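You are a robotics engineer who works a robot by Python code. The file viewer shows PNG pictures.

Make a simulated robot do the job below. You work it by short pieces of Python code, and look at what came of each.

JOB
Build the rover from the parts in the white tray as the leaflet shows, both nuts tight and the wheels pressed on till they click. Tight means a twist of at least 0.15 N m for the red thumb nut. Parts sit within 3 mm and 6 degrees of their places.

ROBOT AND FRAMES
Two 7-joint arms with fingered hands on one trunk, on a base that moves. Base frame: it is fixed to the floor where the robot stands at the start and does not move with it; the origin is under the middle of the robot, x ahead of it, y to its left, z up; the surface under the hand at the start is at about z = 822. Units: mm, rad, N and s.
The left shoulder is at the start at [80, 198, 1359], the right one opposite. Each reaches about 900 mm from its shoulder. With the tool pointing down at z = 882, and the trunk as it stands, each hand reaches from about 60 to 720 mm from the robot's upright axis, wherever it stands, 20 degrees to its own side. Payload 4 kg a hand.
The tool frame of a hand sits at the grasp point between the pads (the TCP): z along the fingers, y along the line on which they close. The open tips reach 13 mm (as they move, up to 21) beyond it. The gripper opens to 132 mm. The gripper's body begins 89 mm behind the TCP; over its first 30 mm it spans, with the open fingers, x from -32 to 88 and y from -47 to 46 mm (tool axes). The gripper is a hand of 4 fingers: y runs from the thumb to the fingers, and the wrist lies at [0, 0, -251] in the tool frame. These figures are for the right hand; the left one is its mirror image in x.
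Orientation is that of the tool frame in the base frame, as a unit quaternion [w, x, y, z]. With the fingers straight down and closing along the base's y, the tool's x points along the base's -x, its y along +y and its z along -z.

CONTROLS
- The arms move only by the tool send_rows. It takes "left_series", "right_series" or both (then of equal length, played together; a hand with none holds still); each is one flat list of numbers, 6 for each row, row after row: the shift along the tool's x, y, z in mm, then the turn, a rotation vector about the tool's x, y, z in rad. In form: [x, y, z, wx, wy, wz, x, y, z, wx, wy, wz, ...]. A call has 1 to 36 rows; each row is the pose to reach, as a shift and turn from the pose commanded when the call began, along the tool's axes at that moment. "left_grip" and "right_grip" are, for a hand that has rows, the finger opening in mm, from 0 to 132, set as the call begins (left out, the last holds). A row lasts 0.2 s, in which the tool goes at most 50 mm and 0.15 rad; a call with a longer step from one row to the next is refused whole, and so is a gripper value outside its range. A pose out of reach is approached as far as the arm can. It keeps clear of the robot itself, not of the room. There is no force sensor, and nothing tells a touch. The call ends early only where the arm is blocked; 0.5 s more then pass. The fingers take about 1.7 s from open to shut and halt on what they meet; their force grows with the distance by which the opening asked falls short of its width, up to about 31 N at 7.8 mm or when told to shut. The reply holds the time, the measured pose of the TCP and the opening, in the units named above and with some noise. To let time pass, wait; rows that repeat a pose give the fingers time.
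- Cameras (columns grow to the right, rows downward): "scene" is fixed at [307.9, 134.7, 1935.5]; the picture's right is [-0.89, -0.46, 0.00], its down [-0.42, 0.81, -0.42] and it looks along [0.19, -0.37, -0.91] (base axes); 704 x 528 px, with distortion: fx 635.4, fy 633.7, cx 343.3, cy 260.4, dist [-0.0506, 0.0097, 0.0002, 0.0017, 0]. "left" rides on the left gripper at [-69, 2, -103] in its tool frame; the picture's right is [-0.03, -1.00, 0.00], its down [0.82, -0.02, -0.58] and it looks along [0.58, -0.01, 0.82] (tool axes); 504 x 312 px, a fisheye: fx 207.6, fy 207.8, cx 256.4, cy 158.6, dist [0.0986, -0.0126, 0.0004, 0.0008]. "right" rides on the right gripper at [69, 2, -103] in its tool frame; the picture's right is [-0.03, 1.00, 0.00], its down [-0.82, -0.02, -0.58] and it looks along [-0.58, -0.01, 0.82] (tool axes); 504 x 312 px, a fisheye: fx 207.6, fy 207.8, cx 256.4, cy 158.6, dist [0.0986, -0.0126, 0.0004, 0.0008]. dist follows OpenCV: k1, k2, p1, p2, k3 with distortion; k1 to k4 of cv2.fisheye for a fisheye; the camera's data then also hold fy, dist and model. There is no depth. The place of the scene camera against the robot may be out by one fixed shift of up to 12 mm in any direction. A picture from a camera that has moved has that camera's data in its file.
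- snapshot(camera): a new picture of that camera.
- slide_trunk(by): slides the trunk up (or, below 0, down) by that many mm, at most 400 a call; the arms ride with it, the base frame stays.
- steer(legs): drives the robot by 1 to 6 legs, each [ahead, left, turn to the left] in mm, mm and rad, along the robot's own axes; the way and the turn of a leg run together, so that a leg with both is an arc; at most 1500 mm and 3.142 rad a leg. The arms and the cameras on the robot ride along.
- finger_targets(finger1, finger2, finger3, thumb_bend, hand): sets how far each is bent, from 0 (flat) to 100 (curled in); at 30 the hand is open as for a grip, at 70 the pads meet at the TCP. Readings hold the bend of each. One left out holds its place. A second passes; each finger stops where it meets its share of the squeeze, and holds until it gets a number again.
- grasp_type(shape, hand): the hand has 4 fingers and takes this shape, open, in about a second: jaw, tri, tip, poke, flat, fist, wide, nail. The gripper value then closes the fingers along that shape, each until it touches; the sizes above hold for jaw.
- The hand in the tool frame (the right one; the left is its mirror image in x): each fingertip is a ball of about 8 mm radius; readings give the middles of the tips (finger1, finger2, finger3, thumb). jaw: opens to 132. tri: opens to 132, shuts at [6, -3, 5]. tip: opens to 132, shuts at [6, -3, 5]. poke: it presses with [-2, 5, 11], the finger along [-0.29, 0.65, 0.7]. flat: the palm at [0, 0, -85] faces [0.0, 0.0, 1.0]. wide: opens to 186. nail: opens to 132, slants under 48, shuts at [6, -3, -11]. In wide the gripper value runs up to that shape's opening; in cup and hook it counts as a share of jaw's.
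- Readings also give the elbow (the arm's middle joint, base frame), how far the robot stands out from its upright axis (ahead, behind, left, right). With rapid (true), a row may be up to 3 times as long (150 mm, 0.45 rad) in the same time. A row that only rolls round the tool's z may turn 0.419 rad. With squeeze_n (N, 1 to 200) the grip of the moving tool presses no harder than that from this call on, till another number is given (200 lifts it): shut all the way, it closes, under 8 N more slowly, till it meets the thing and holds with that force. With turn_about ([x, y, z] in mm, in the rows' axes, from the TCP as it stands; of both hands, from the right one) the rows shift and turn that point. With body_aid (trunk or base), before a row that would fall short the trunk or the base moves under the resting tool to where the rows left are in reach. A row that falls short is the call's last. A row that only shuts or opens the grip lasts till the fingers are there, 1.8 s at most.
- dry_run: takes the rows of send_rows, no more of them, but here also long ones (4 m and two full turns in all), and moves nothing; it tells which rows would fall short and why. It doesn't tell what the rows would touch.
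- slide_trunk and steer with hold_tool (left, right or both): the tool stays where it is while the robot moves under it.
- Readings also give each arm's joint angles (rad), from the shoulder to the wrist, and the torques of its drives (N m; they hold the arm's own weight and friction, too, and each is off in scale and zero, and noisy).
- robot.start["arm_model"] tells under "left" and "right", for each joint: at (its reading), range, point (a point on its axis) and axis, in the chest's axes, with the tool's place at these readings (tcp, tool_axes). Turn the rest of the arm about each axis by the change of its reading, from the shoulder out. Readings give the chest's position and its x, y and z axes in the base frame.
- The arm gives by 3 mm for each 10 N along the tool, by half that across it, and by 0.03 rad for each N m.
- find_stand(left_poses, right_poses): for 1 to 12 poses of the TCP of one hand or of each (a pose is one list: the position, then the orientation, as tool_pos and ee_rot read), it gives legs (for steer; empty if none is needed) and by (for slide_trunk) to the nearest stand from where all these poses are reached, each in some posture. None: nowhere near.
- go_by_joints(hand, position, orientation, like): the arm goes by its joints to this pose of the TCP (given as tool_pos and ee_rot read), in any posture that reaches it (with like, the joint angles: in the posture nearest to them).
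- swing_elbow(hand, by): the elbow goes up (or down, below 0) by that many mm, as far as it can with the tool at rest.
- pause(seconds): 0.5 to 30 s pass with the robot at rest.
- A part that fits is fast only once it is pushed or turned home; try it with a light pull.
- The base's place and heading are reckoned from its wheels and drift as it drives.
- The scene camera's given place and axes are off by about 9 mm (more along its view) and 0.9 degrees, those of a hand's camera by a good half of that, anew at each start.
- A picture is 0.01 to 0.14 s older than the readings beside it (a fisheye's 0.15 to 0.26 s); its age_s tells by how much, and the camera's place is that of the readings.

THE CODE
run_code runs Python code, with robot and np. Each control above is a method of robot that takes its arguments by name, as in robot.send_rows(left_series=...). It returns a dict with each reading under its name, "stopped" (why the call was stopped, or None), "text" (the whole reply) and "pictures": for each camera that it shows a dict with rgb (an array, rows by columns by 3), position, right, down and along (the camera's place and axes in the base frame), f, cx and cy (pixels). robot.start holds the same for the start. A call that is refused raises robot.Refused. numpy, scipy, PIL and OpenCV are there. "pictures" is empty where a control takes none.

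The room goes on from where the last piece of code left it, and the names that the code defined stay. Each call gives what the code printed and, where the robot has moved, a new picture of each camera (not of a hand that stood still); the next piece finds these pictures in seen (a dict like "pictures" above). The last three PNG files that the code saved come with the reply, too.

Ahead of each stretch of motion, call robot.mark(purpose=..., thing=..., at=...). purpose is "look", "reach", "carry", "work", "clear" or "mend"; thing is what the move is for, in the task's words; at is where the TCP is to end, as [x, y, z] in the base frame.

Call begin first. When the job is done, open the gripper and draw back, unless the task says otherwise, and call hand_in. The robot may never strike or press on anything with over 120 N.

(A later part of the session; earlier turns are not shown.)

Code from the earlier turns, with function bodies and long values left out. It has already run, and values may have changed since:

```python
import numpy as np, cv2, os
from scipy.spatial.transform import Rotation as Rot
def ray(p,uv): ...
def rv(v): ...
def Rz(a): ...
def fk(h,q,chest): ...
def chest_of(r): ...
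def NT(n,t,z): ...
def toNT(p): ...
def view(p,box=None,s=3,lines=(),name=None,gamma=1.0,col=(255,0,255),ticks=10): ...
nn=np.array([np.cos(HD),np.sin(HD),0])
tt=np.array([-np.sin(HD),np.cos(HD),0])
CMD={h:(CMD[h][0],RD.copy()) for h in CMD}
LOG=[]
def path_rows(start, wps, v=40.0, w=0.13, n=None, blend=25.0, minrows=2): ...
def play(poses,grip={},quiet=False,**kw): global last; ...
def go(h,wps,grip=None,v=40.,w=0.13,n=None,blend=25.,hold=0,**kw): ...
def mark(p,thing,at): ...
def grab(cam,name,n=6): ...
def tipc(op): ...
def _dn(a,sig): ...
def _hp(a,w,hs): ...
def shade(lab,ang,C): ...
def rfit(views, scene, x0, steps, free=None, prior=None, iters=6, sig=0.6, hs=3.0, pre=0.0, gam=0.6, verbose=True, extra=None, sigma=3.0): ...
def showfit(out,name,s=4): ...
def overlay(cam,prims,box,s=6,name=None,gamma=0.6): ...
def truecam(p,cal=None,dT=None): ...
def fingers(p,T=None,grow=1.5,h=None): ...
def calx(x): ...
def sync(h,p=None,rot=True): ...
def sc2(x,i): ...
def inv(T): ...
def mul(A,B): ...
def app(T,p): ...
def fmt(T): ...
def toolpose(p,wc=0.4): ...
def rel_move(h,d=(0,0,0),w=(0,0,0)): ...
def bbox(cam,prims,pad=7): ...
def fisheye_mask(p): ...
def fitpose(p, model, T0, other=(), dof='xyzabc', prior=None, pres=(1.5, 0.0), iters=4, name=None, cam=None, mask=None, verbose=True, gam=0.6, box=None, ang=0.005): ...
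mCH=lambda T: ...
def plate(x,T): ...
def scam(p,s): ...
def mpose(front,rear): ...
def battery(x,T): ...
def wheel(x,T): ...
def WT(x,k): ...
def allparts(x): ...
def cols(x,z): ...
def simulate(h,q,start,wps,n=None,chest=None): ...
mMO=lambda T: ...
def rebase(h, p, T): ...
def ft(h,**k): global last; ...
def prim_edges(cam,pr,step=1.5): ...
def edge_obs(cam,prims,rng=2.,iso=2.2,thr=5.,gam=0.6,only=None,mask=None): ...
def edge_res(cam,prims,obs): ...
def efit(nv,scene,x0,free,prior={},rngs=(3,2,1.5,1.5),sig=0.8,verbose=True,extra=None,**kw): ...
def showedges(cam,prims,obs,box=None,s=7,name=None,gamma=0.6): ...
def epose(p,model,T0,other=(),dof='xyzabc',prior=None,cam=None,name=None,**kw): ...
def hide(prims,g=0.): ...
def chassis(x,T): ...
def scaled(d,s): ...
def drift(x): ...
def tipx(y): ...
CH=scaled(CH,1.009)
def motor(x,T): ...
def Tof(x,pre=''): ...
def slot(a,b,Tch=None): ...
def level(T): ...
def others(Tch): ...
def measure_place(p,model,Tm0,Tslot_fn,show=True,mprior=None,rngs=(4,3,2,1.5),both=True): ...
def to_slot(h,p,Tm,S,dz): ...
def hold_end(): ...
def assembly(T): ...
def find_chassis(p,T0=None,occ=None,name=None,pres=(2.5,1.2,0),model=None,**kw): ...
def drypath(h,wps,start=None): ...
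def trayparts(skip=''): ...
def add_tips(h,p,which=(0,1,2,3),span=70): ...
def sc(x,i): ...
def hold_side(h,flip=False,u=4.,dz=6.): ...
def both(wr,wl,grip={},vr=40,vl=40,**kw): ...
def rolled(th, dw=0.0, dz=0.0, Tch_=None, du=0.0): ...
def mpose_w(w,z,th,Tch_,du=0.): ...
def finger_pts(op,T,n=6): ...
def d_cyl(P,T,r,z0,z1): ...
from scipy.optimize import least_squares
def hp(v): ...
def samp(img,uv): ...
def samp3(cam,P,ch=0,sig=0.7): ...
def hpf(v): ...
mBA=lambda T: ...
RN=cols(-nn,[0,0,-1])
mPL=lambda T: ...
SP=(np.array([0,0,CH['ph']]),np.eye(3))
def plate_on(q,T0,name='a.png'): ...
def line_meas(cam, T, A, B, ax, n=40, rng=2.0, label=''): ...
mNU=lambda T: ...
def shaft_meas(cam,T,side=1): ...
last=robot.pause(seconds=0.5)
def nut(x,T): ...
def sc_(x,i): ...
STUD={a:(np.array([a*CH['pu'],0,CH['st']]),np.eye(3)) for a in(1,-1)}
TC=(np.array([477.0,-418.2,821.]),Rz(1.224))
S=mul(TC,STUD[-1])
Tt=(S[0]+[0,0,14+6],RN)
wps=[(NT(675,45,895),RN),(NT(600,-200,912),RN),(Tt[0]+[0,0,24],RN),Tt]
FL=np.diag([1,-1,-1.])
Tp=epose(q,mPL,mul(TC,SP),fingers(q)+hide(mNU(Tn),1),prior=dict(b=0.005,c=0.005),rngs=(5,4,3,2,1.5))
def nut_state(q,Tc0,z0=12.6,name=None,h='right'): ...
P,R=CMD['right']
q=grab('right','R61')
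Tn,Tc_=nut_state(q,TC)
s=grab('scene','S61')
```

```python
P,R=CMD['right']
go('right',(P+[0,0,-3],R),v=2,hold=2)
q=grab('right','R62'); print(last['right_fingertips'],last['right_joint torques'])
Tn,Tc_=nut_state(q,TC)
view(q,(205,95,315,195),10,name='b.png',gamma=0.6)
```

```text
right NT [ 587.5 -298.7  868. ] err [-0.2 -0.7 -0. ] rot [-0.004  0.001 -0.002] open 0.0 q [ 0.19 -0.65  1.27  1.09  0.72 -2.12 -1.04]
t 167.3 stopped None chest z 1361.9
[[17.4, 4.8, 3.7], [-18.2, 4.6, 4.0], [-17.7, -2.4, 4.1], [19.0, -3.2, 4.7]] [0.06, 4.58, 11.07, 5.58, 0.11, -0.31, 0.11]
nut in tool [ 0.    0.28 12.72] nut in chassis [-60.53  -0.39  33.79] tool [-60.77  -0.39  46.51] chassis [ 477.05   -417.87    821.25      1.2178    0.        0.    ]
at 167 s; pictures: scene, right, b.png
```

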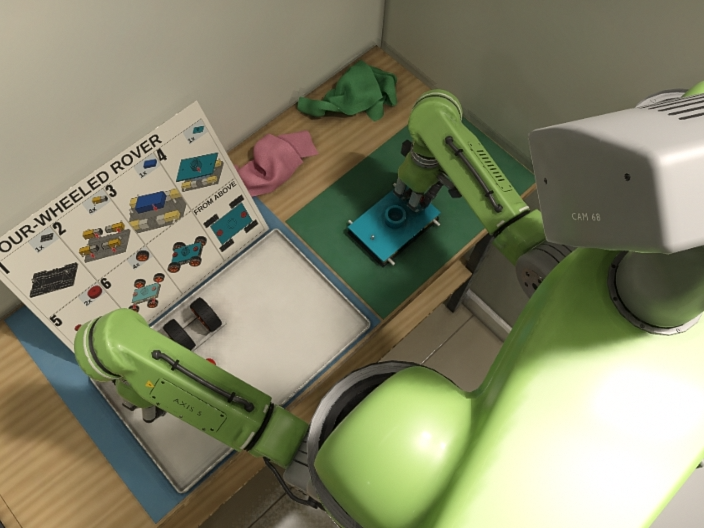

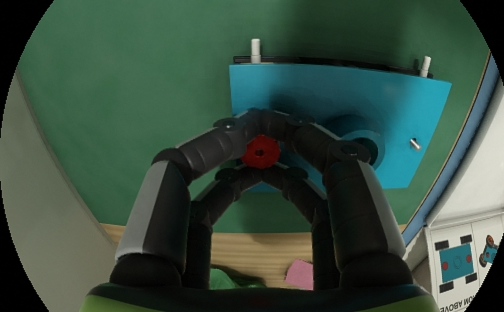

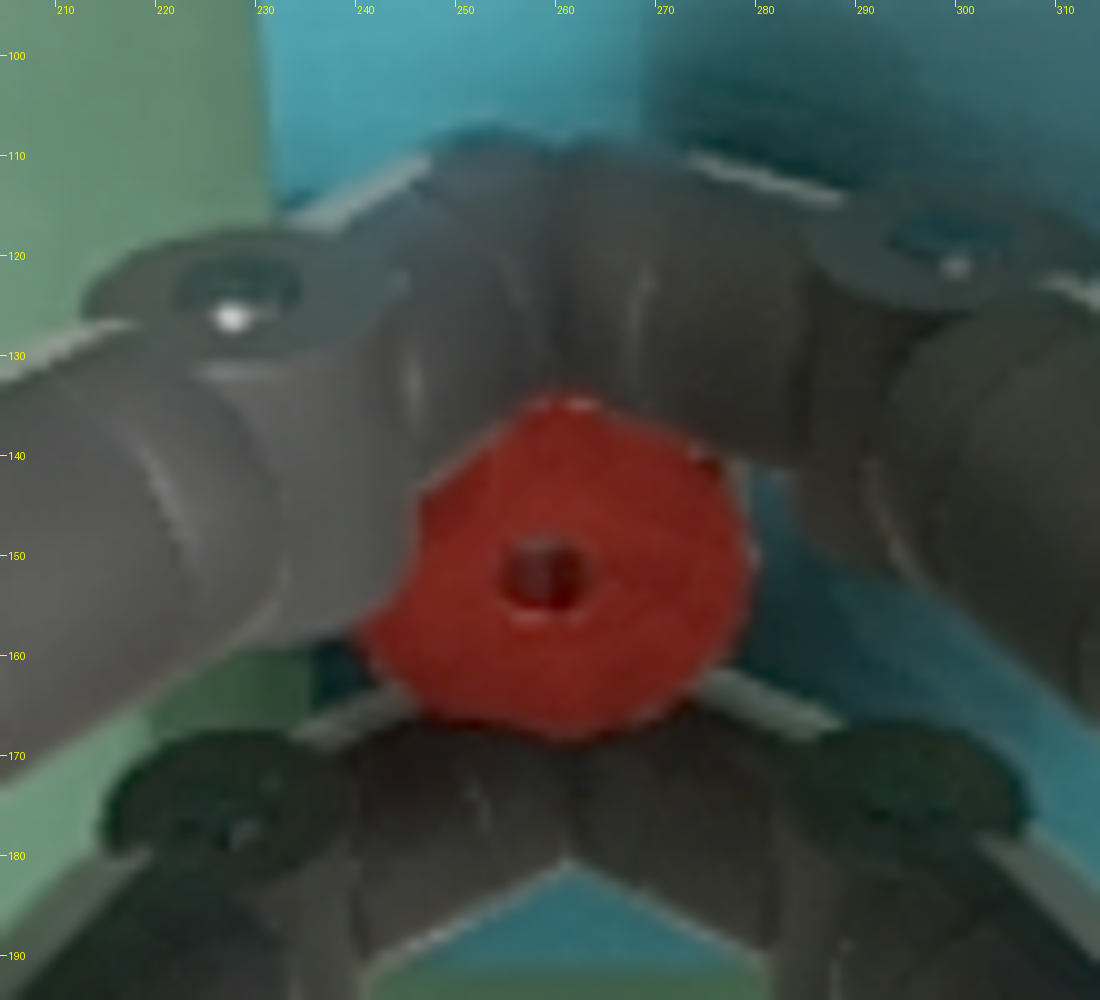

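```python
cam=truecam(q); Tt=toolpose(q)
for uv,x in(((227.5,123.5),27.5),((300,118.5),27.5),((225.5,175.5),-8.5),((296,174),-8.5)):
    d=Tt[1].T@np.array(ray(cam,np.array(uv))).reshape(-1)[-3:]; o=Tt[1].T@(np.array(cam['position'])-Tt[0]); print((o+d*(x-o[0])/d[0]).round(1))
mark('work','red thumb nut',CMD['right'][0])
P,R=CMD['right']
P1=P+Tc_[1]@[0.25,0.1,-1.0]
ps=path_rows(CMD['right'],[(P1,R@rv([0,0,1.8]))],w=0.148)
play({'right':ps+[ps[-1]]})
q=grab('right','R63'); print(last['right_fingertips'],last['right_joint torques'])
Tn,Tc_=nut_state(q,TC,name='a.png')
view(q,(205,95,315,195),10,name='b.png',gamma=0.6)
```

```text
[ 27.5 -15.  -14.5]
[ 27.5  21.7 -10.3]
[ -8.5 -20.4 -11.6]
[ -8.5  22.3 -11.4]
STOPPED time: 170.2
left_tool_pos: [659.5, 72.2, 935.5]
left_ee_rot: [0.001, 1.0, -0.02, 0.001]
left_opening: 23.3
left_shape: jaw
left_bend: [63.0, 63.0, 63.0, 63.0]
left_fingertips: [[-17.9, 20.4, 4.4], [17.3, 20.0, 5.0], [17.4, -19.9, 4.5], [-17.5, -20.0, 5.9]]
left_joint angles: [0.358, -0.532, 1.304, 1.131, 0.942, -2.442, -0.686]
left_joint torques: [-2.26, 6.73, 12.03, 7.18, 0.16, 0.31, 0.4]
left_elbow: [358.9, 69.0, 1122.5]
right_tool_pos: [457.1, -475.4, 866.9]
right_ee_rot: [0.0, 0.752, 0.659, -0.002]
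right_opening: 0.0
right_shape: tip
right_bend: [72.0, 71.0, 73.0, 70.0]
right_fingertips: [[17.4, 4.8, 3.7], [-17.7, 5.2, 5.5], [-17.7, -2.4, 4.1], [19.0, -3.2, 4.7]]
right_joint angles: [0.187, -0.723, 1.452, 0.908, 0.661, -2.007, 0.267]
right_joint torques: [0.82, 5.06, 11.76, 5.64, -0.15, 0.03, 0.05]
right_elbow: [191.4, -322.6, 1134.0]
right joints allow a turn about the tool's z of: [0.0, -3.491]
trunk travel left (down, up): [-772.0, 68.0]
robot x, y, heading: [159.5, -90.5, -0.34]
stands out: [475.0, 275.0, 388.0, 319.0]
chest position: [159.7, -91.8, 1362.2]
chest axes: [[0.9421, -0.3355, -0.001], [0.3355, 0.9421, -0.0005], [0.0011, 0.0001, 1.0]]
stopped in row 13 (right hand): the arm was blocked; the commanded pose is now the measured one
right NT [ 588.  -298.6  866.9] err [ 0.4 -0.9 -0.1] rot [-0.002  0.004  0.433] open 0.0 q [ 0.19 -0.72  1.45  0.91  0.66 -2.01  0.27]
t 170.2 stopped stopped in row 13 (right hand): the arm was blocked; the commanded pose is now the measured one chest z 1362.2
[[17.4, 4.8, 3.7], [-17.7, 5.2, 5.5], [-17.7, -2.4, 4.1], [19.0, -3.2, 4.7]] [0.82, 5.06, 11.76, 5.64, -0.15, 0.03, 0.05]
nut in tool [ 0.    0.21 12.78] nut in chassis [-61.45  -0.07  33.38] tool [-61.44   0.11  46.16] chassis [ 477.87   -417.6     821.13      1.2173    0.        0.    ]
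at 170 s; pictures: scene, right, a.png, b.png
```

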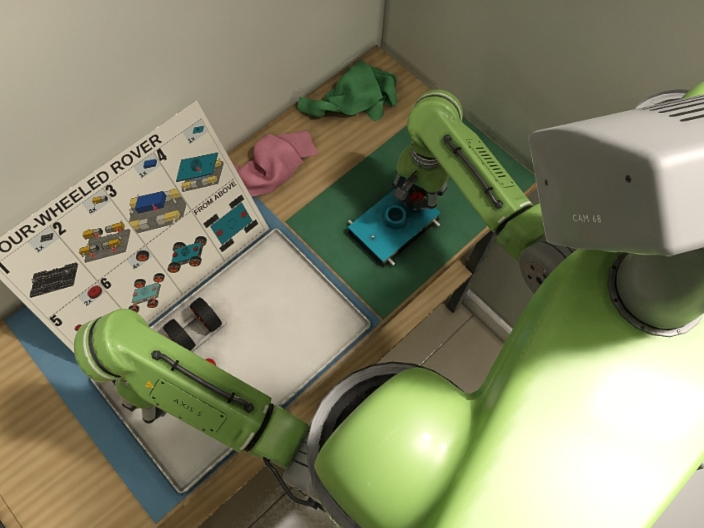

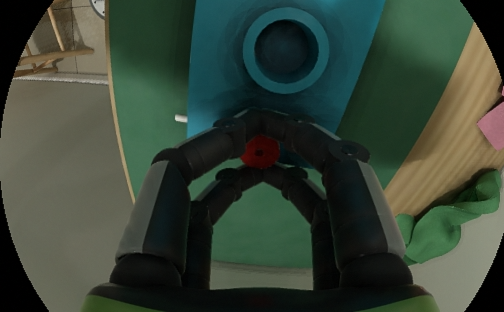

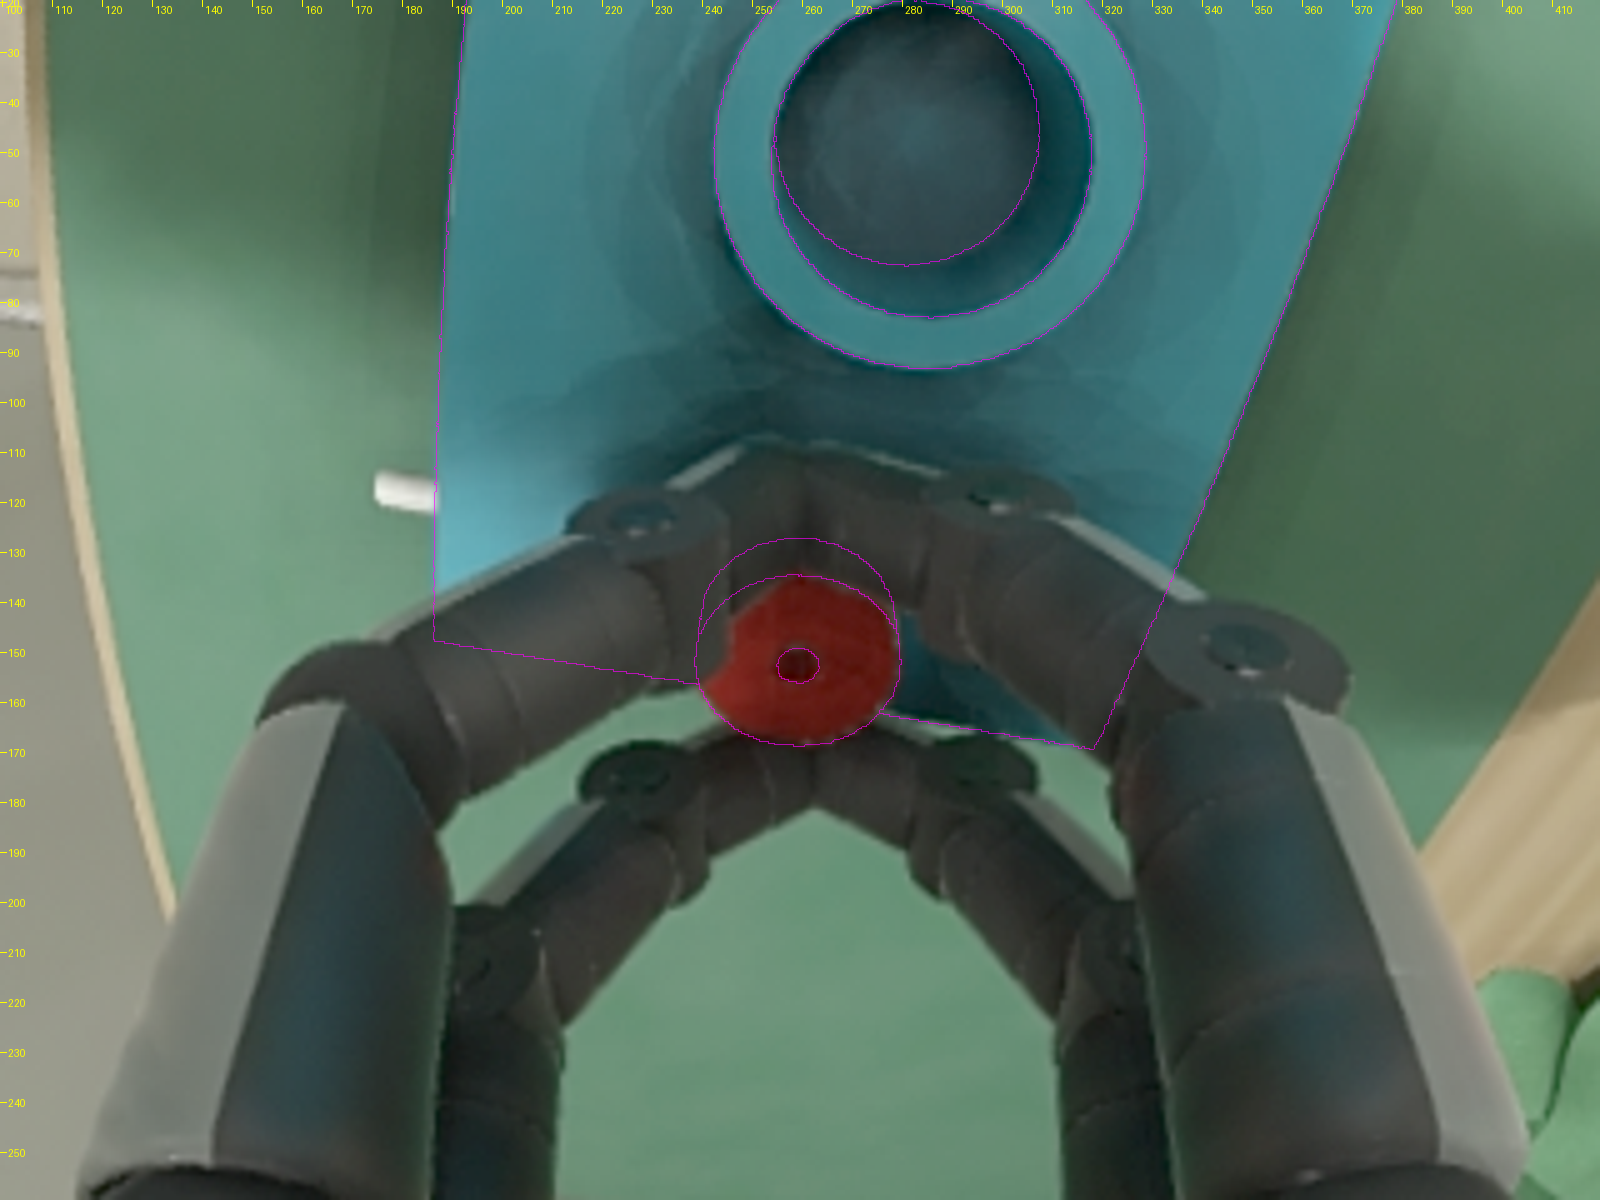

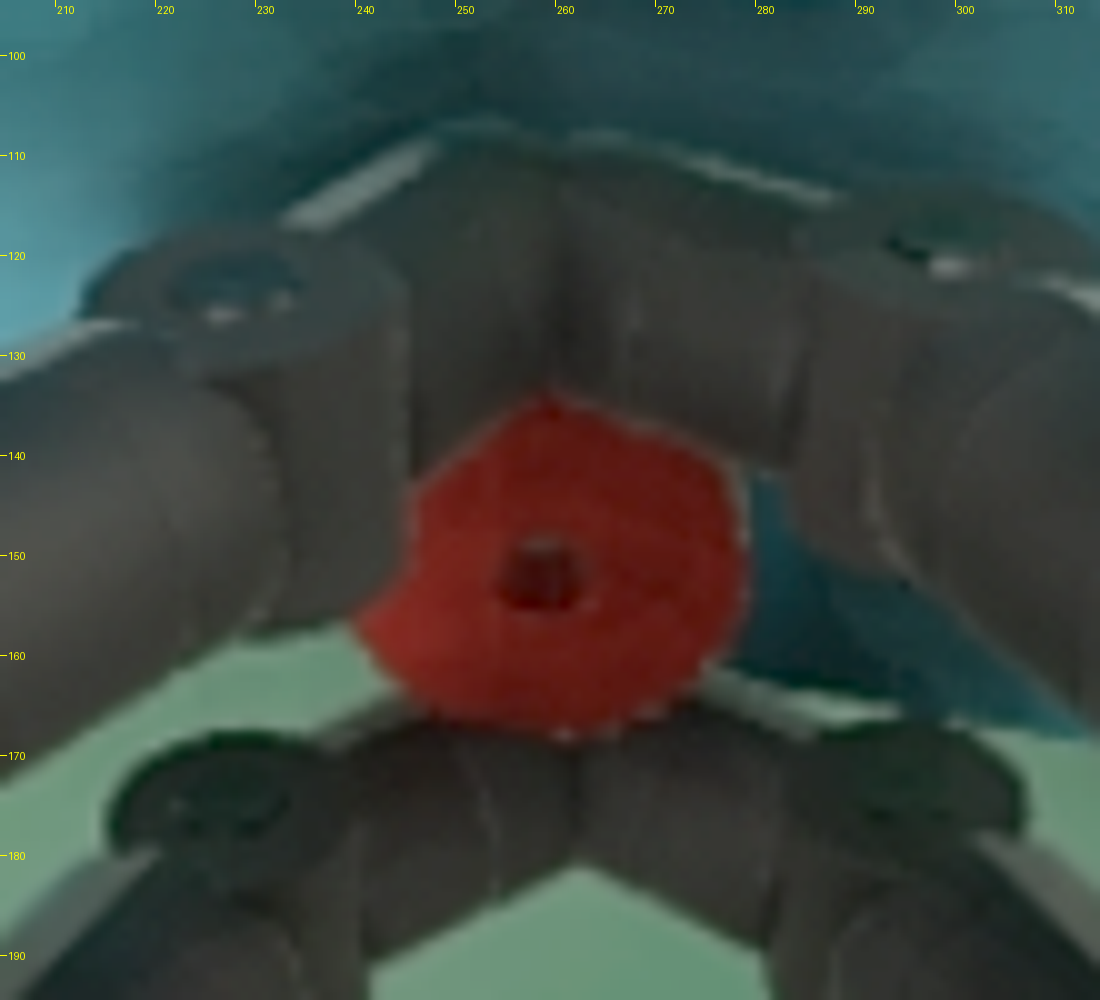

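```python
print([ (k,v) for k,v in last.items() if 'allow' in k])
def q2Rm(qq): return Rot.from_quat([qq[1],qq[2],qq[3],qq[0]]).as_matrix()
Pm=np.array(last['right_tool_pos']); Rm_=q2Rm(last['right_ee_rot'])
print(toNT(Pm),toNT(toolpose(q)[0]),Rot.from_matrix(Rm_.T@toolpose(q)[1]).as_rotvec())
CMD['right']=(Pm,Rm_)
for a in(0.1,0.3,0.6,1.2,2.4):
    r=robot.dry_run(right_series=[0,0,0,0,0,float(a)]); print(a,r['text'][:420].replace('\n',' | '))
r=robot.dry_run(right_series=sum([[0,0,0,0,0,-0.4*i] for i in range(1,10)],[])); print(r['text'][:500])
for l in LOG:
    for k,v in l['r'].items():
        if 'allow' in k:
            h=k.split()[0]; print(h,v,np.round(l['r'][h+'_joint angles'],2))
```

```text
[("right joints allow a turn about the tool's z of", [0.0, -3.491])]
[ 588.0176427  -298.63158219  866.9       ] [ 587.38310019 -298.64253849  867.29788494] [ 0.00003436 -0.00045351 -0.00067981]
0.1 every row is in reach | right fingertips at the last pose, as now bent (base frame): [[465.0, -459.0, 863.0], [458.0, -494.0, 862.0], [451.0, -492.0, 863.0], [458.0, -456.0, 863.0]]
0.3 every row is in reach | right fingertips at the last pose, as now bent (base frame): [[468.0, -461.0, 863.0], [454.0, -494.0, 862.0], [448.0, -491.0, 863.0], [462.0, -457.0, 863.0]]
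0.6 every row is in reach | right fingertips at the last pose, as now bent (base frame): [[472.0, -465.0, 863.0], [449.0, -492.0, 862.0], [443.0, -487.0, 863.0], [467.0, -459.0, 863.0]]
1.2 every row is in reach | right fingertips at the last pose, as now bent (base frame): [[475.0, -475.0, 863.0], [441.0, -484.0, 862.0], [439.0, -478.0, 863.0], [475.0, -468.0, 863.0]]
2.4 every row is in reach | right fingertips at the last pose, as now bent (base frame): [[464.0, -492.0, 863.0], [443.0, -463.0, 862.0], [448.0, -459.0, 863.0], [470.0, -489.0, 863.0]]
every row is in reach
right fingertips at the last pose, as now bent (base frame): [[459.0, -494.0, 863.0], [446.0, -460.0, 862.0], [453.0, -458.0, 863.0], [466.0, -492.0, 863.0]]
right [3.142, -3.316] [ 0.74 -0.01  0.92  0.96  2.26  2.37  0.14]
right [2.618, -3.491] [0.72 0.14 0.66 0.9  2.43 2.1  0.32]
right [2.618, -3.491] [0.72 0.14 0.65 0.9  2.44 2.09 0.33]
right [2.269, -4.014] [0.37 0.12 0.61 1.   2.4  2.14 0.8 ]
right [2.269, -4.014] [0.37 0.12 0.61 1.   2.41 2.13 0.8 ]
right [2.269, -4.014] [0.37 0.12 0.61 1.   2.41 2.13 0.8 ]
right [2.618, -4.014] [0.27 0.02 0.93 1.01 2.12 2.55 0.61]
right [3.665, -2.618] [-0.51  0.13  0.83  0.77  2.41  2.14 -0.53]
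right [3.491, -2.618] [-0.51  0.16  0.72  0.75  2.48  2.   -0.46]
right [4.014, -2.269] [ 0.08 -0.43  1.08  1.08  2.4   2.15 -0.81]
right [4.014, -2.269] [ 0.06 -0.34  1.06  0.98  2.35  2.2  -0.82]
right [4.014, -2.269] [ 0.06 -0.33  1.03  0.97  2.36  2.17 -0.8 ]
right [4.014, -2.269] [ 0.06 -0.33  1.03  0.98  2.37  2.17 -0.8 ]
right [4.363, -2.094] [ 0.04 -0.58  1.34  1.13  2.21  2.43 -0.98]
left [4.189, -2.269] [ 0.04 -0.56  0.77  1.77  1.06 -2.6   1.06]
left [3.84, -2.269] [ 0.03 -0.47  0.55  1.77  0.86 -2.33  0.84]
left [3.84, -2.269] [ 0.03 -0.48  0.55  1.77  0.86 -2.33  0.84]
left [2.269, -3.84] [ 0.2  -0.16  0.36  1.42  2.35 -2.2  -0.74]
right [2.443, -3.665] [ 0.17 -0.25  0.47  1.32  2.33 -2.17  0.73]
right [2.443, -3.665] [ 0.16 -0.26  0.47  1.33  2.32 -2.15  0.72]
right [2.443, -3.665] [ 0.16 -0.25  0.47  1.33  2.32 -2.15  0.71]
left [2.269, -3.84] [ 0.2  -0.16  0.36  1.43  2.34 -2.2  -0.74]
left [2.793, -3.84] [-0.26 -0.45  0.47  2.    1.16 -2.71 -0.34]
right [2.269, -4.014] [-0.05 -0.04  0.28  1.66  0.96 -2.46  0.93]
right [2.269, -3.84] [-0.02 -0.01  0.28  1.62  1.01 -2.48  0.91]
right [2.269, -3.84] [-0.03 -0.01  0.26  1.63  0.97 -2.42  0.84]
right [2.269, -3.84] [-0.03 -0.01  0.26  1.63  0.96 -2.42  0.84]
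right [2.269, -4.189] [-0.03 -0.17  0.58  1.61  1.28 -2.79  1.16]
right [3.84, -2.094] [-0.29 -0.4   0.04  2.13  0.13 -1.27 -0.89]
right [3.84, -2.094] [-0.26 -0.35  0.03  2.07  0.14 -1.24 -0.92]
right [3.84, -2.094] [-0.26 -0.35  0.03  2.07  0.14 -1.24 -0.92]
right [3.665, -2.443] [-0.14  0.05  0.21  1.62  0.82 -2.27 -0.58]
left [2.443, -3.665] [-0.27 -0.37  0.26  1.99  0.92 -2.42 -0.55]
right [3.84, -2.269] [ 0.3  -0.13  0.38  1.34  2.48 -2.4  -0.65]
left [2.443, -3.665] [-0.27 -0.37  0.26  1.99  0.92 -2.42 -0.55]
left [0.698, -5.411] [ 0.22 -0.13  0.18  1.62  2.38 -2.23 -2.25]
right [4.014, -2.094] [ 0.17 -0.1   0.24  1.45  2.34 -2.17 -0.78]
right [4.014, -2.094] [ 0.16 -0.1   0.24  1.45  2.34 -2.17 -0.79]
left [0.698, -5.411] [ 0.22 -0.13  0.17  1.62  2.38 -2.22 -2.26]
left [1.396, -2.967] [ 0.16 -0.21  0.32  1.94  1.26 -2.82 -1.56]
right [5.585, -0.698] [ 0.09 -0.62  0.92  1.51  0.83 -2.27 -2.4 ]
right [5.585, -0.524] [ 0.07 -0.63  0.88  1.56  0.76 -2.2  -2.44]
right [5.585, -0.524] [ 0.08 -0.62  0.85  1.55  0.74 -2.15 -2.47]
left [1.396, -4.538] [ 0.16 -0.21  0.32  1.94  1.26 -2.82 -1.56]
right [5.585, -0.524] [ 0.08 -0.62  0.85  1.55  0.74 -2.15 -2.47]
left [1.047, -5.061] [ 0.17 -0.14  0.1   1.97  0.97 -2.49 -1.91]
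right [5.76, -0.698] [ 0.43 -0.39  1.03  1.29  0.99 -2.5  -2.58]
left [1.047, -5.061] [ 0.16 -0.14  0.1   1.96  0.97 -2.49 -1.91]
left [1.571, -4.538] [-0.92  0.3   0.27  1.23  0.81 -2.26 -1.45]
left [1.571, -4.538] [-0.92  0.31  0.26  1.21  0.78 -2.25 -1.44]
left [1.571, -4.538] [-0.92  0.33  0.24  1.18  0.76 -2.22 -1.45]
left [1.571, -4.538] [-0.92  0.33  0.24  1.18  0.75 -2.22 -1.45]
left [1.571, -4.538] [-0.92  0.34  0.24  1.18  0.76 -2.22 -1.45]
left [1.745, -4.538] [-0.88  0.36  0.37  1.15  0.93 -2.47 -1.33]
left [0.873, -5.585] [ 0.45 -0.17  0.57  1.61  1.16 -2.71 -2.19]
left [0.524, -5.585] [ 0.44 -0.12  0.37  1.65  0.94 -2.44 -2.4 ]
left [0.524, -5.585] [ 0.44 -0.11  0.33  1.64  0.88 -2.36 -2.46]
left [0.524, -5.585] [ 0.44 -0.09  0.33  1.62  0.87 -2.36 -2.46]
left [2.967, -3.142] [-0.88  0.29  0.74  0.56  0.63 -1.94 -0.01]
left [2.967, -3.142] [-0.88  0.32  0.68  0.55  0.6  -1.87 -0.04]
left [2.967, -3.142] [-0.88  0.32  0.66  0.55  0.58 -1.84 -0.04]
left [2.967, -3.142] [-0.88  0.27  0.8   0.57  0.65 -1.99 -0.03]
left [2.618, -3.84] [ 0.36 -0.52  1.27  1.16  0.95 -2.45 -0.68]
right [3.84, -2.618] [ 0.01 -0.63  1.37  1.1   0.86 -2.33 -0.72]
right [3.316, -2.967] [-0.71 -0.19  1.17  0.67  0.67 -2.03 -0.17]
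right [3.316, -2.793] [-0.7  -0.18  1.1   0.68  0.64 -1.94 -0.22]
right [3.316, -2.793] [-0.7  -0.18  1.1   0.68  0.64 -1.94 -0.22]
right [3.84, -2.618] [ 0.01 -0.69  1.34  1.1   0.78 -2.19 -0.82]
right [3.84, -2.269] [ 0.01 -0.67  1.3   1.1   0.75 -2.15 -0.85]
right [4.014, -2.269] [ 0.01 -0.66  1.28  1.1   0.73 -2.12 -0.87]
right [3.84, -2.618] [ 0.01 -0.72  1.4   1.1   0.81 -2.24 -0.78]
right [3.316, -2.618] [-0.63  0.3   0.82  0.43  0.59 -1.86 -0.36]
right [3.491, -2.618] [-0.62  0.32  0.75  0.42  0.56 -1.79 -0.39]
right [3.491, -2.618] [-0.62  0.32  0.75  0.42  0.56 -1.79 -0.39]
right [3.491, -2.618] [-0.62  0.32  0.74  0.42  0.56 -1.79 -0.4 ]
right [3.316, -2.618] [-0.62  0.3   0.82  0.42  0.59 -1.86 -0.36]
right [0.873, -2.269] [ 0.19 -0.66  1.31  1.09  0.75 -2.16 -1.01]
right [1.222, -2.094] [ 0.19 -0.65  1.28  1.09  0.73 -2.13 -1.03]
right [1.222, -2.094] [ 0.19 -0.65  1.27  1.09  0.72 -2.12 -1.04]
right [0.0, -3.491] [ 0.19 -0.72  1.45  0.91  0.66 -2.01  0.27]
at 170 s; pictures: scene
```

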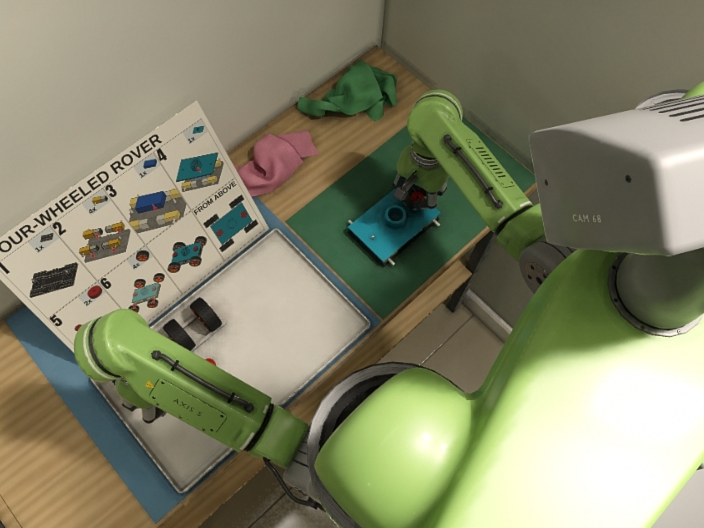

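```python
r=robot.dry_run(right_series=sum([[0,0,0,0,0,0.15*i] for i in range(1,17)],[])); print(r['text'][:600]); print({k:v for k,v in r.items() if k not in('text','pictures')})
r=robot.dry_run(right_series=sum([[0,0,0,0,0,0.4*i] for i in range(1,7)],[])); print(r['text'][:600])
CHEST=chest_of(last)
qj=np.array(last['right_joint angles']); P_,R_,pts_,axs_=fk('right',qj,CHEST)
for i in range(7): print(i+1,toNT(pts_[i]).round(0),np.round([axs_[i]@nn,axs_[i]@tt,axs_[i][2]],2))
print('chest',toNT(np.array(last['chest position'])))
for l in LOG[-16:]:
    print(np.round(l['r']['right_joint angles'],2),toNT(np.array(l['r']['right_elbow'])).round(0),l['r'].get("right joints allow a turn about the tool's z of"))
s=grab('scene','S63'); view(s,(330,60,620,330),5,name='c.png',gamma=0.7)
```

```text
every row is in reach
right fingertips at the last pose, as now bent (base frame): [[464.0, -492.0, 863.0], [443.0, -463.0, 862.0], [448.0, -459.0, 863.0], [470.0, -489.0, 863.0]]
{'stopped': None, 'every row is in reach': '', 'right fingertips at the last pose, as now bent (base frame)': [[464.0, -492.0, 863.0], [443.0, -463.0, 862.0], [448.0, -459.0, 863.0], [470.0, -489.0, 863.0]]}
every row is in reach
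right fingertips at the last pose, as now bent (base frame): [[464.0, -492.0, 863.0], [443.0, -463.0, 862.0], [448.0, -459.0, 863.0], [470.0, -489.0, 863.0]]
1 [ 256. -232. 1463.] [ 0. -0. -1.]
2 [ 256. -232. 1363.] [-0.19 -0.98  0.  ]
3 [ 147. -211. 1236.] [-0.19 -0.98  0.  ]
4 [ 284. -238. 1135.] [-0.19 -0.98  0.  ]
5 [ 382. -257. 1106.] [ 0.98 -0.19  0.07]
6 [ 585. -297. 1120.] [ 0.39 -0.77 -0.5 ]
7 [ 585. -297. 1050.] [ 0. -0. -1.]
chest [ 181.0068645  -34.1737473 1362.2      ]
[-0.71 -0.19  1.17  0.67  0.67 -2.03 -0.17] [ 357. -152. 1138.] [3.316, -2.967]
[-0.7  -0.18  1.1   0.68  0.64 -1.94 -0.22] [ 356. -153. 1128.] [3.316, -2.793]
[-0.7  -0.18  1.1   0.68  0.64 -1.94 -0.22] [ 358. -155. 1126.] [3.316, -2.793]
[ 0.01 -0.69  1.34  1.1   0.78 -2.19 -0.82] [ 283. -232. 1121.] [3.84, -2.618]
[ 0.01 -0.67  1.3   1.1   0.75 -2.15 -0.85] [ 283. -236. 1118.] [3.84, -2.269]
[ 0.01 -0.66  1.28  1.1   0.73 -2.12 -0.87] [ 281. -230. 1113.] [4.014, -2.269]
[ 0.01 -0.72  1.4   1.1   0.81 -2.24 -0.78] [ 283. -234. 1127.] [3.84, -2.618]
[-0.63  0.3   0.82  0.43  0.59 -1.86 -0.36] [ 432. -111. 1158.] [3.316, -2.618]
[-0.62  0.32  0.75  0.42  0.56 -1.79 -0.39] [ 437. -106. 1153.] [3.491, -2.618]
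[-0.62  0.32  0.75  0.42  0.56 -1.79 -0.39] [ 436. -105. 1156.] [3.491, -2.618]
[-0.62  0.32  0.74  0.42  0.56 -1.79 -0.4 ] [ 433. -109. 1152.] [3.491, -2.618]
[-0.62  0.3   0.82  0.42  0.59 -1.86 -0.36] [ 436. -108. 1159.] [3.316, -2.618]
[ 0.19 -0.66  1.31  1.09  0.75 -2.16 -1.01] [ 287. -240. 1119.] [0.873, -2.269]
[ 0.19 -0.65  1.28  1.09  0.73 -2.13 -1.03] [ 284. -237. 1114.] [1.222, -2.094]
[ 0.19 -0.65  1.27  1.09  0.72 -2.12 -1.04] [ 284. -238. 1113.] [1.222, -2.094]
[ 0.19 -0.72  1.45  0.91  0.66 -2.01  0.27] [ 287. -242. 1134.] [0.0, -3.491]
at 170 s; pictures: scene, c.png
```

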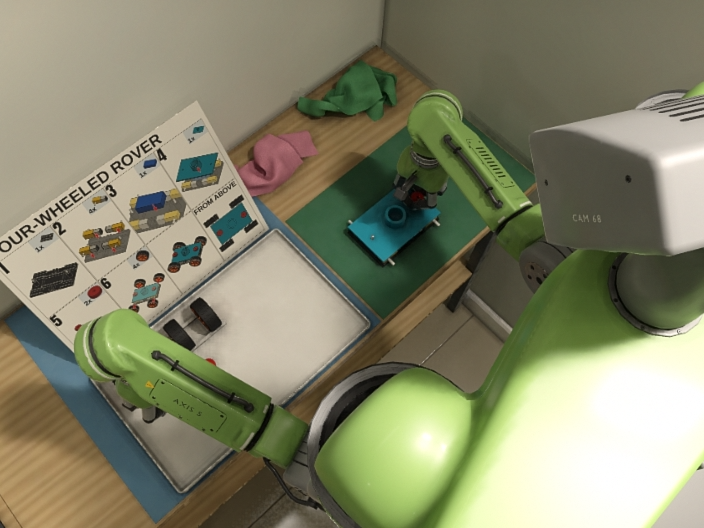

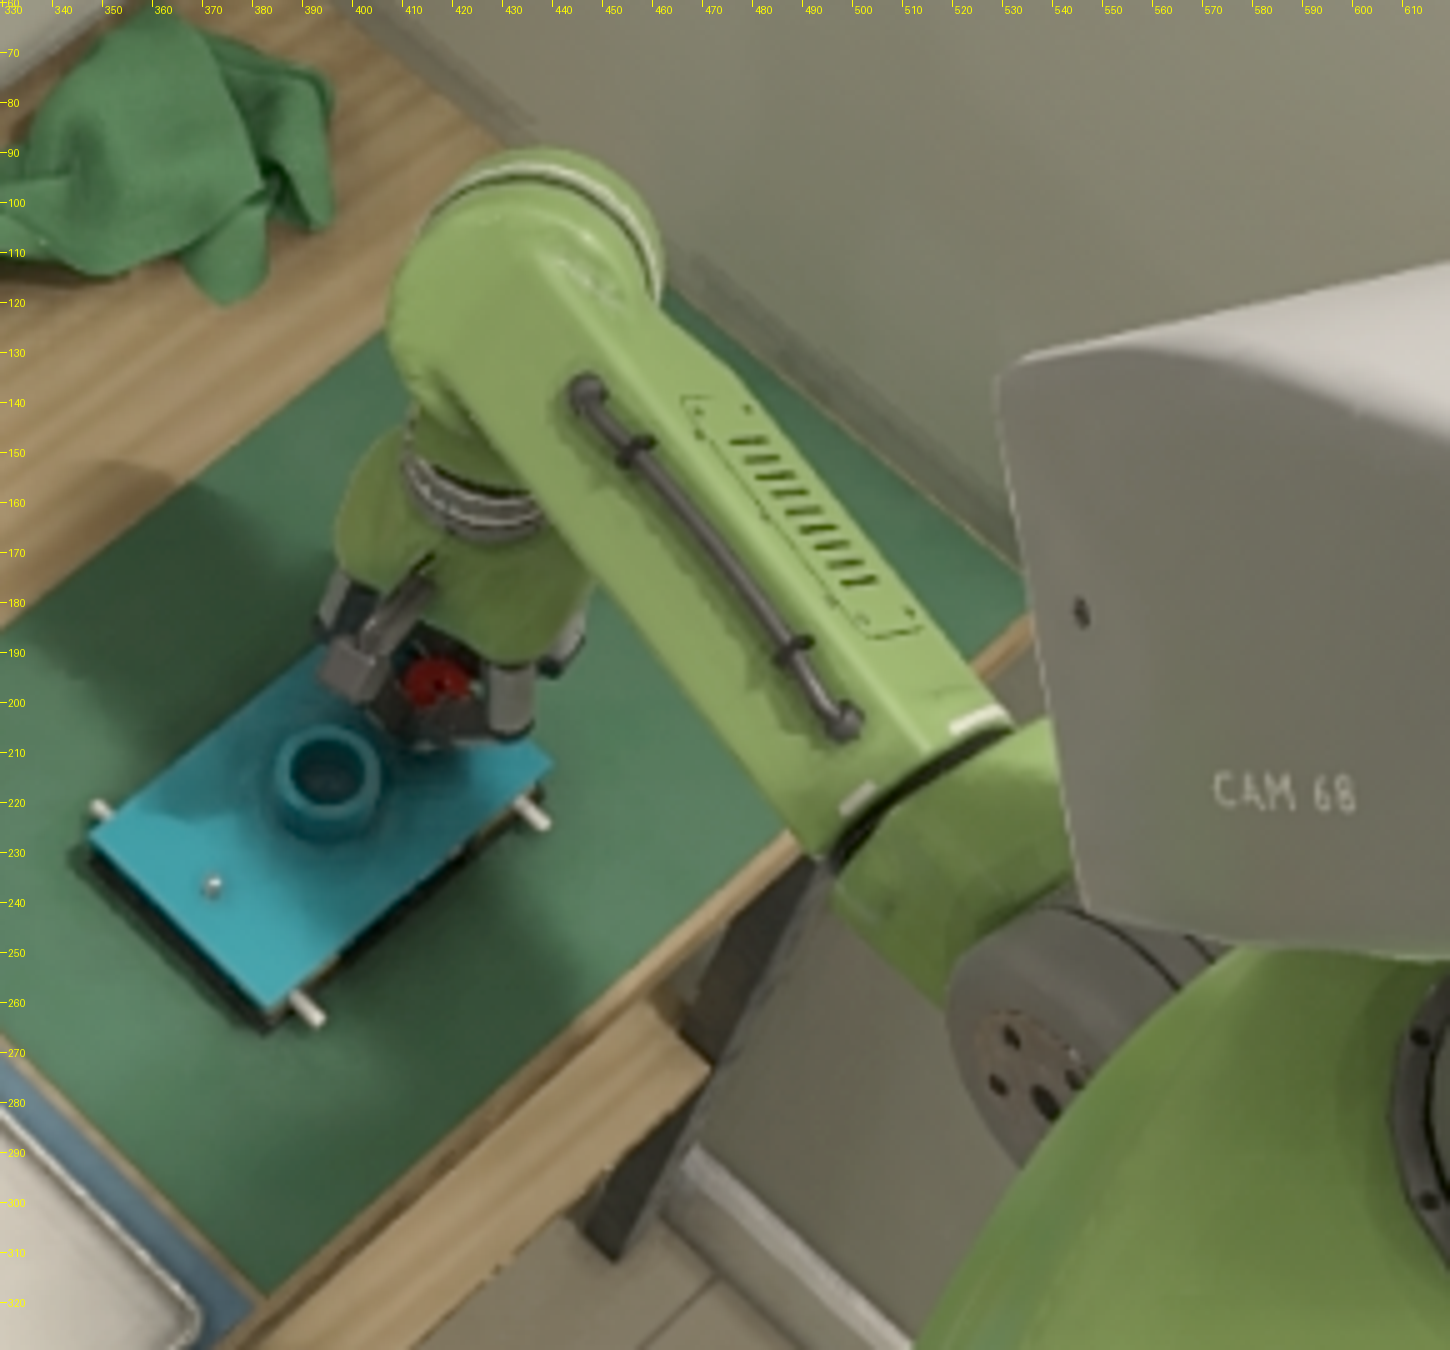

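```python
last=robot.swing_elbow(hand='right',by=-35.)
print(last['stopped'],np.round(last['right_joint angles'],2),toNT(np.array(last['right_elbow'])).round(0),[ (k,v) for k,v in last.items() if 'allow' in k],toNT(np.array(last['right_tool_pos'])),last['time'])
q=grab('right','R64'); print(last['right_fingertips'],last['right_joint torques'])
Tn,Tc_=nut_state(q,TC)
```

```text
None [ 0.19 -0.72  1.45  0.91  0.66 -2.01  0.26] [ 287. -242. 1134.] [] [ 588.144967   -298.69313316  866.9       ] 170.9
[[17.4, 4.8, 3.7], [-17.7, 5.2, 5.5], [-17.7, -2.4, 4.1], [19.0, -3.2, 4.7]] [0.2, 4.71, 11.6, 5.74, -0.31, -0.01, 0.09]
nut in tool [ 0.    0.16 12.8 ] nut in chassis [-61.41  -0.12  33.5 ] tool [-61.39   0.03  46.3 ] chassis [ 477.78   -417.68    820.99      1.2184    0.        0.    ]
at 171 s; pictures: scene
```

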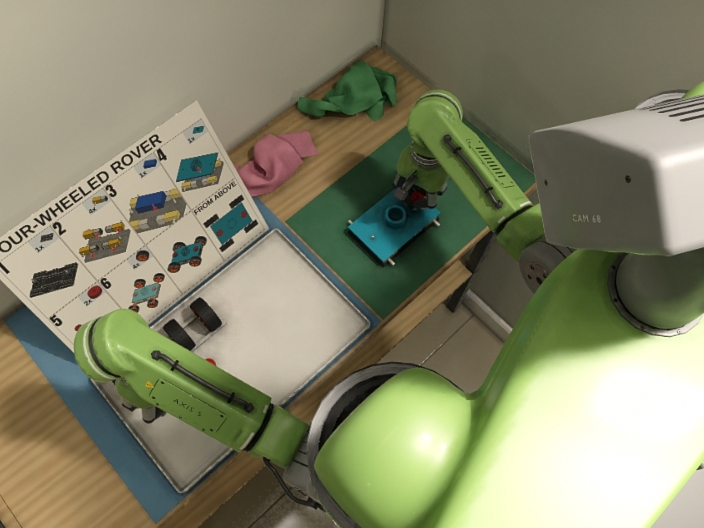

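```python
print(last['text'])
qj=np.array(last['right_joint angles'])
# self-motion: sweep q2
def self_motion(h,qj,q2s):
    P0,R0,_,_=fk(h,qj,CHEST); out=[]; qq=qj.copy()
    for v in q2s:
        def f(x):
            z=np.r_[x[0],v,x[1:]]; P,R,_,_=fk(h,z,CHEST); return np.r_[(P-P0)/300,Rot.from_matrix(R@R0.T).as_rotvec()]
        r=least_squares(f,np.r_[qq[0],qq[2:]]); qq=np.r_[r.x[0],v,r.x[1:]]; pts=fk(h,qq,CHEST)[2]
        print(qq.round(2),round(r.cost,6),'j3',toNT(pts[2]).round(0),'j4',toNT(pts[3]).round(0))
self_motion('right',qj,np.arange(-0.72,0.2,0.08))
self_motion('right',qj,np.arange(-0.72,-0.9,-0.04))
```

```text
time: 170.9
left_tool_pos: [659.6, 72.1, 935.6]
left_ee_rot: [0.001, 1.0, -0.02, 0.001]
left_opening: 23.3
left_shape: jaw
left_bend: [63.0, 63.0, 63.0, 63.0]
left_fingertips: [[-17.9, 20.4, 4.4], [17.3, 20.0, 5.0], [17.4, -19.9, 4.5], [-17.5, -20.0, 5.9]]
left_joint angles: [0.358, -0.532, 1.304, 1.131, 0.942, -2.443, -0.684]
left_joint torques: [-2.29, 6.78, 12.33, 7.69, 0.21, 0.37, 0.28]
left_elbow: [358.9, 69.0, 1122.5]
right_tool_pos: [457.2, -475.5, 866.9]
right_ee_rot: [0.001, 0.752, 0.659, -0.002]
right_opening: 0.0
right_shape: tip
right_bend: [72.0, 71.0, 73.0, 70.0]
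right_fingertips: [[17.4, 4.8, 3.7], [-17.7, 5.2, 5.5], [-17.7, -2.4, 4.1], [19.0, -3.2, 4.7]]
right_joint angles: [0.187, -0.723, 1.452, 0.908, 0.661, -2.007, 0.265]
right_joint torques: [0.2, 4.71, 11.6, 5.74, -0.31, -0.01, 0.09]
right_elbow: [191.4, -322.6, 1134.0]
trunk travel left (down, up): [-772.0, 68.0]
robot x, y, heading: [159.5, -90.5, -0.34]
stands out: [475.0, 275.0, 388.0, 319.0]
chest position: [159.8, -91.9, 1362.3]
chest axes: [[0.942, -0.3355, -0.001], [0.3355, 0.942, -0.0004], [0.0011, 0.0001, 1.0]]
[ 0.19 -0.72  1.44  0.92  0.66 -2.01  0.27] 0.0 j3 [ 148. -211. 1236.] j4 [ 284. -238. 1134.]
[ 0.19 -0.64  1.27  1.08  0.72 -2.12  0.33] 0.0 j3 [ 158. -213. 1228.] j4 [ 283. -238. 1113.]
[ 0.19 -0.56  1.1   1.23  0.78 -2.21  0.38] 0.0 j3 [ 169. -215. 1220.] j4 [ 284. -238. 1095.]
[ 0.19 -0.48  0.94  1.35  0.83 -2.29  0.44] 0.0 j3 [ 180. -218. 1213.] j4 [ 286. -238. 1080.]
[ 0.19 -0.4   0.79  1.47  0.89 -2.37  0.49] 0.0 j3 [ 192. -220. 1208.] j4 [ 288. -239. 1066.]
[ 0.19 -0.32  0.64  1.58  0.94 -2.44  0.54] 0.0 j3 [ 205. -222. 1203.] j4 [ 290. -239. 1055.]
[ 0.19 -0.24  0.49  1.68  0.99 -2.51  0.59] 0.0 j3 [ 217. -225. 1199.] j4 [ 292. -240. 1046.]
[ 0.19 -0.16  0.34  1.78  1.03 -2.56  0.63] 0.0 j3 [ 230. -227. 1197.] j4 [ 294. -240. 1038.]
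[ 0.19 -0.08  0.18  1.87  1.07 -2.61  0.67] 0.0 j3 [ 243. -230. 1195.] j4 [ 296. -240. 1032.]
[ 0.19 -0.    0.03  1.96  1.1  -2.64  0.7 ] 0.0 j3 [ 256. -233. 1195.] j4 [ 297. -241. 1028.]
[ 0.19  0.08 -0.12  2.04  1.11 -2.66  0.71] 0.0 j3 [ 270. -235. 1195.] j4 [ 298. -241. 1026.]
[ 0.19  0.16 -0.28  2.12  1.11 -2.66  0.72] 0.0 j3 [ 283. -238. 1197.] j4 [ 298. -241. 1026.]
[ 0.19 -0.72  1.44  0.92  0.66 -2.01  0.27] 0.0 j3 [ 148. -211. 1236.] j4 [ 284. -238. 1134.]
[ 0.19 -0.76  1.54  0.81  0.63 -1.95  0.24] 0.0 j3 [ 143. -210. 1241.] j4 [ 284. -238. 1148.]
[ 0.19 -0.8   1.66  0.68  0.59 -1.88  0.2 ] 0.0 j3 [ 138. -209. 1245.] j4 [ 286. -238. 1163.]
[ 0.19 -0.84  1.83  0.48  0.54 -1.76  0.15] 0.0 j3 [ 134. -208. 1250.] j4 [ 291. -239. 1188.]
[ 0.19 -0.88  1.95  0.33  0.5  -1.67  0.11] 6.6e-05 j3 [ 129. -208. 1255.] j4 [ 291. -239. 1207.]
at 171 s; pictures: none, as the robot has not moved
```

```python
Pm=np.array(last['right_tool_pos']); 
P=toolpose(q)[0]*0.5+Pm*0.5; R=CMD['right'][1]
print(toNT(P),toNT(CMD['right'][0]))
P=CMD['right'][0]
up=np.array([0,0,8.])
ps=[(P,R),(P,R),(P+up*0.5,R),(P+up,R)]+[(P+up,R@rv([0,0,-a])) for a in(0.2,0.6,1.0,1.4,1.8,2.2,2.6,2.9,3.05,3.05)]
play({'right':ps},{'right':8})
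print([ (k,v) for k,v in last.items() if 'allow' in k])
q=grab('right','R65'); print(last['right_fingertips'],last['right_joint torques'])
Tt=toolpose(q)
Tp=epose(q,mPL,mul(TC,SP),fingers(q),prior=dict(b=0.005,c=0.005),rngs=(6,4,3,2,1.5)); Tc_=mul(level(Tp),inv(SP))
Tn=epose(q,mNU,mul(Tc_,(np.array([-60.5,-0.2,33.5]),np.eye(3))),fingers(q,grow=0.),dof='xyz',prior=dict(x=0.3,y=0.3),rngs=(5,4,3,2,1.5))
print('nut in chassis',mul(inv(Tc_),Tn)[0].round(2),'tool',mul(inv(Tc_),Tt)[0].round(2),'chassis',fmt(Tc_))
overlay(truecam(q),mPL(Tp)+mNU(Tn),(100,20,420,260),5,name='a.png',gamma=0.6)
view(q,(205,85,315,185),10,name='b.png',gamma=0.6)
```

```text
[ 587.81041636 -298.69924569  867.09515548] [ 588.0176427  -298.63158219  866.9       ]
STOPPED time: 172.6
left_tool_pos: [659.4, 71.9, 935.7]
left_ee_rot: [0.0, 1.0, -0.02, 0.001]
left_opening: 23.3
left_shape: jaw
left_bend: [63.0, 63.0, 63.0, 63.0]
left_fingertips: [[-17.9, 20.4, 4.4], [17.3, 20.0, 5.0], [17.4, -19.9, 4.5], [-17.5, -20.0, 5.9]]
left_joint angles: [0.358, -0.532, 1.304, 1.133, 0.942, -2.443, -0.686]
left_joint torques: [-2.14, 6.57, 11.35, 7.07, 0.14, 0.54, 0.37]
left_elbow: [358.9, 69.0, 1122.5]
right_tool_pos: [458.1, -475.1, 867.0]
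right_ee_rot: [0.001, 0.751, 0.66, -0.002]
right_opening: 8.3
right_shape: tip
right_bend: [67.0, 68.0, 67.0, 67.0]
right_fingertips: [[18.7, 12.2, 5.2], [-17.5, 12.4, 5.3], [-18.5, -11.7, 5.3], [18.4, -11.6, 4.2]]
right_joint angles: [0.187, -0.723, 1.454, 0.909, 0.661, -2.007, 0.265]
right_joint torques: [0.83, 4.28, 11.27, 5.39, 0.01, -0.06, 0.05]
right_elbow: [191.4, -322.6, 1134.0]
right joints allow a turn about the tool's z of: [0.0, -3.491]
trunk travel left (down, up): [-772.0, 68.0]
robot x, y, heading: [159.6, -90.5, -0.34]
stands out: [475.0, 275.0, 388.0, 319.0]
chest position: [160.1, -93.1, 1362.1]
chest axes: [[0.942, -0.3356, -0.0013], [0.3356, 0.942, -0.0001], [0.0012, -0.0003, 1.0]]
stopped in row 3 (right hand): the arm was blocked; the commanded pose is now the measured one
right NT [ 588.9 -298.   867. ] err [ 0.8  0.6 -7.9] rot [-0.007 -0.01  -3.047] open 8.3 q [ 0.19 -0.72  1.45  0.91  0.66 -2.01  0.26]
t 172.6 stopped stopped in row 3 (right hand): the arm was blocked; the commanded pose is now the measured one chest z 1362.1
[("right joints allow a turn about the tool's z of", [0.0, -3.491])]
[[18.7, 12.2, 5.2], [-17.5, 12.4, 5.3], [-18.5, -11.7, 5.3], [18.4, -11.6, 4.2]] [0.83, 4.28, 11.27, 5.39, 0.01, -0.06, 0.05]
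edge rms [(276, 0.32)] x=1.846±0.092  y=-0.1688±0.056  z=-1.689±0.16  a=-0.0007887±0.0031  b=-0.0005727±0.0021  c=-0.000165±0.0033
edge rms [(40, 0.46)] x=-0.06476±0.27  y=0.4413±0.14  z=1.215±0.54
nut in chassis [-60.56   0.24  34.71] tool [-61.97  -0.68  47.84] chassis [ 477.79   -416.52    819.31      1.2232    0.        0.    ]
at 173 s; pictures: scene, right, a.png, b.png
```

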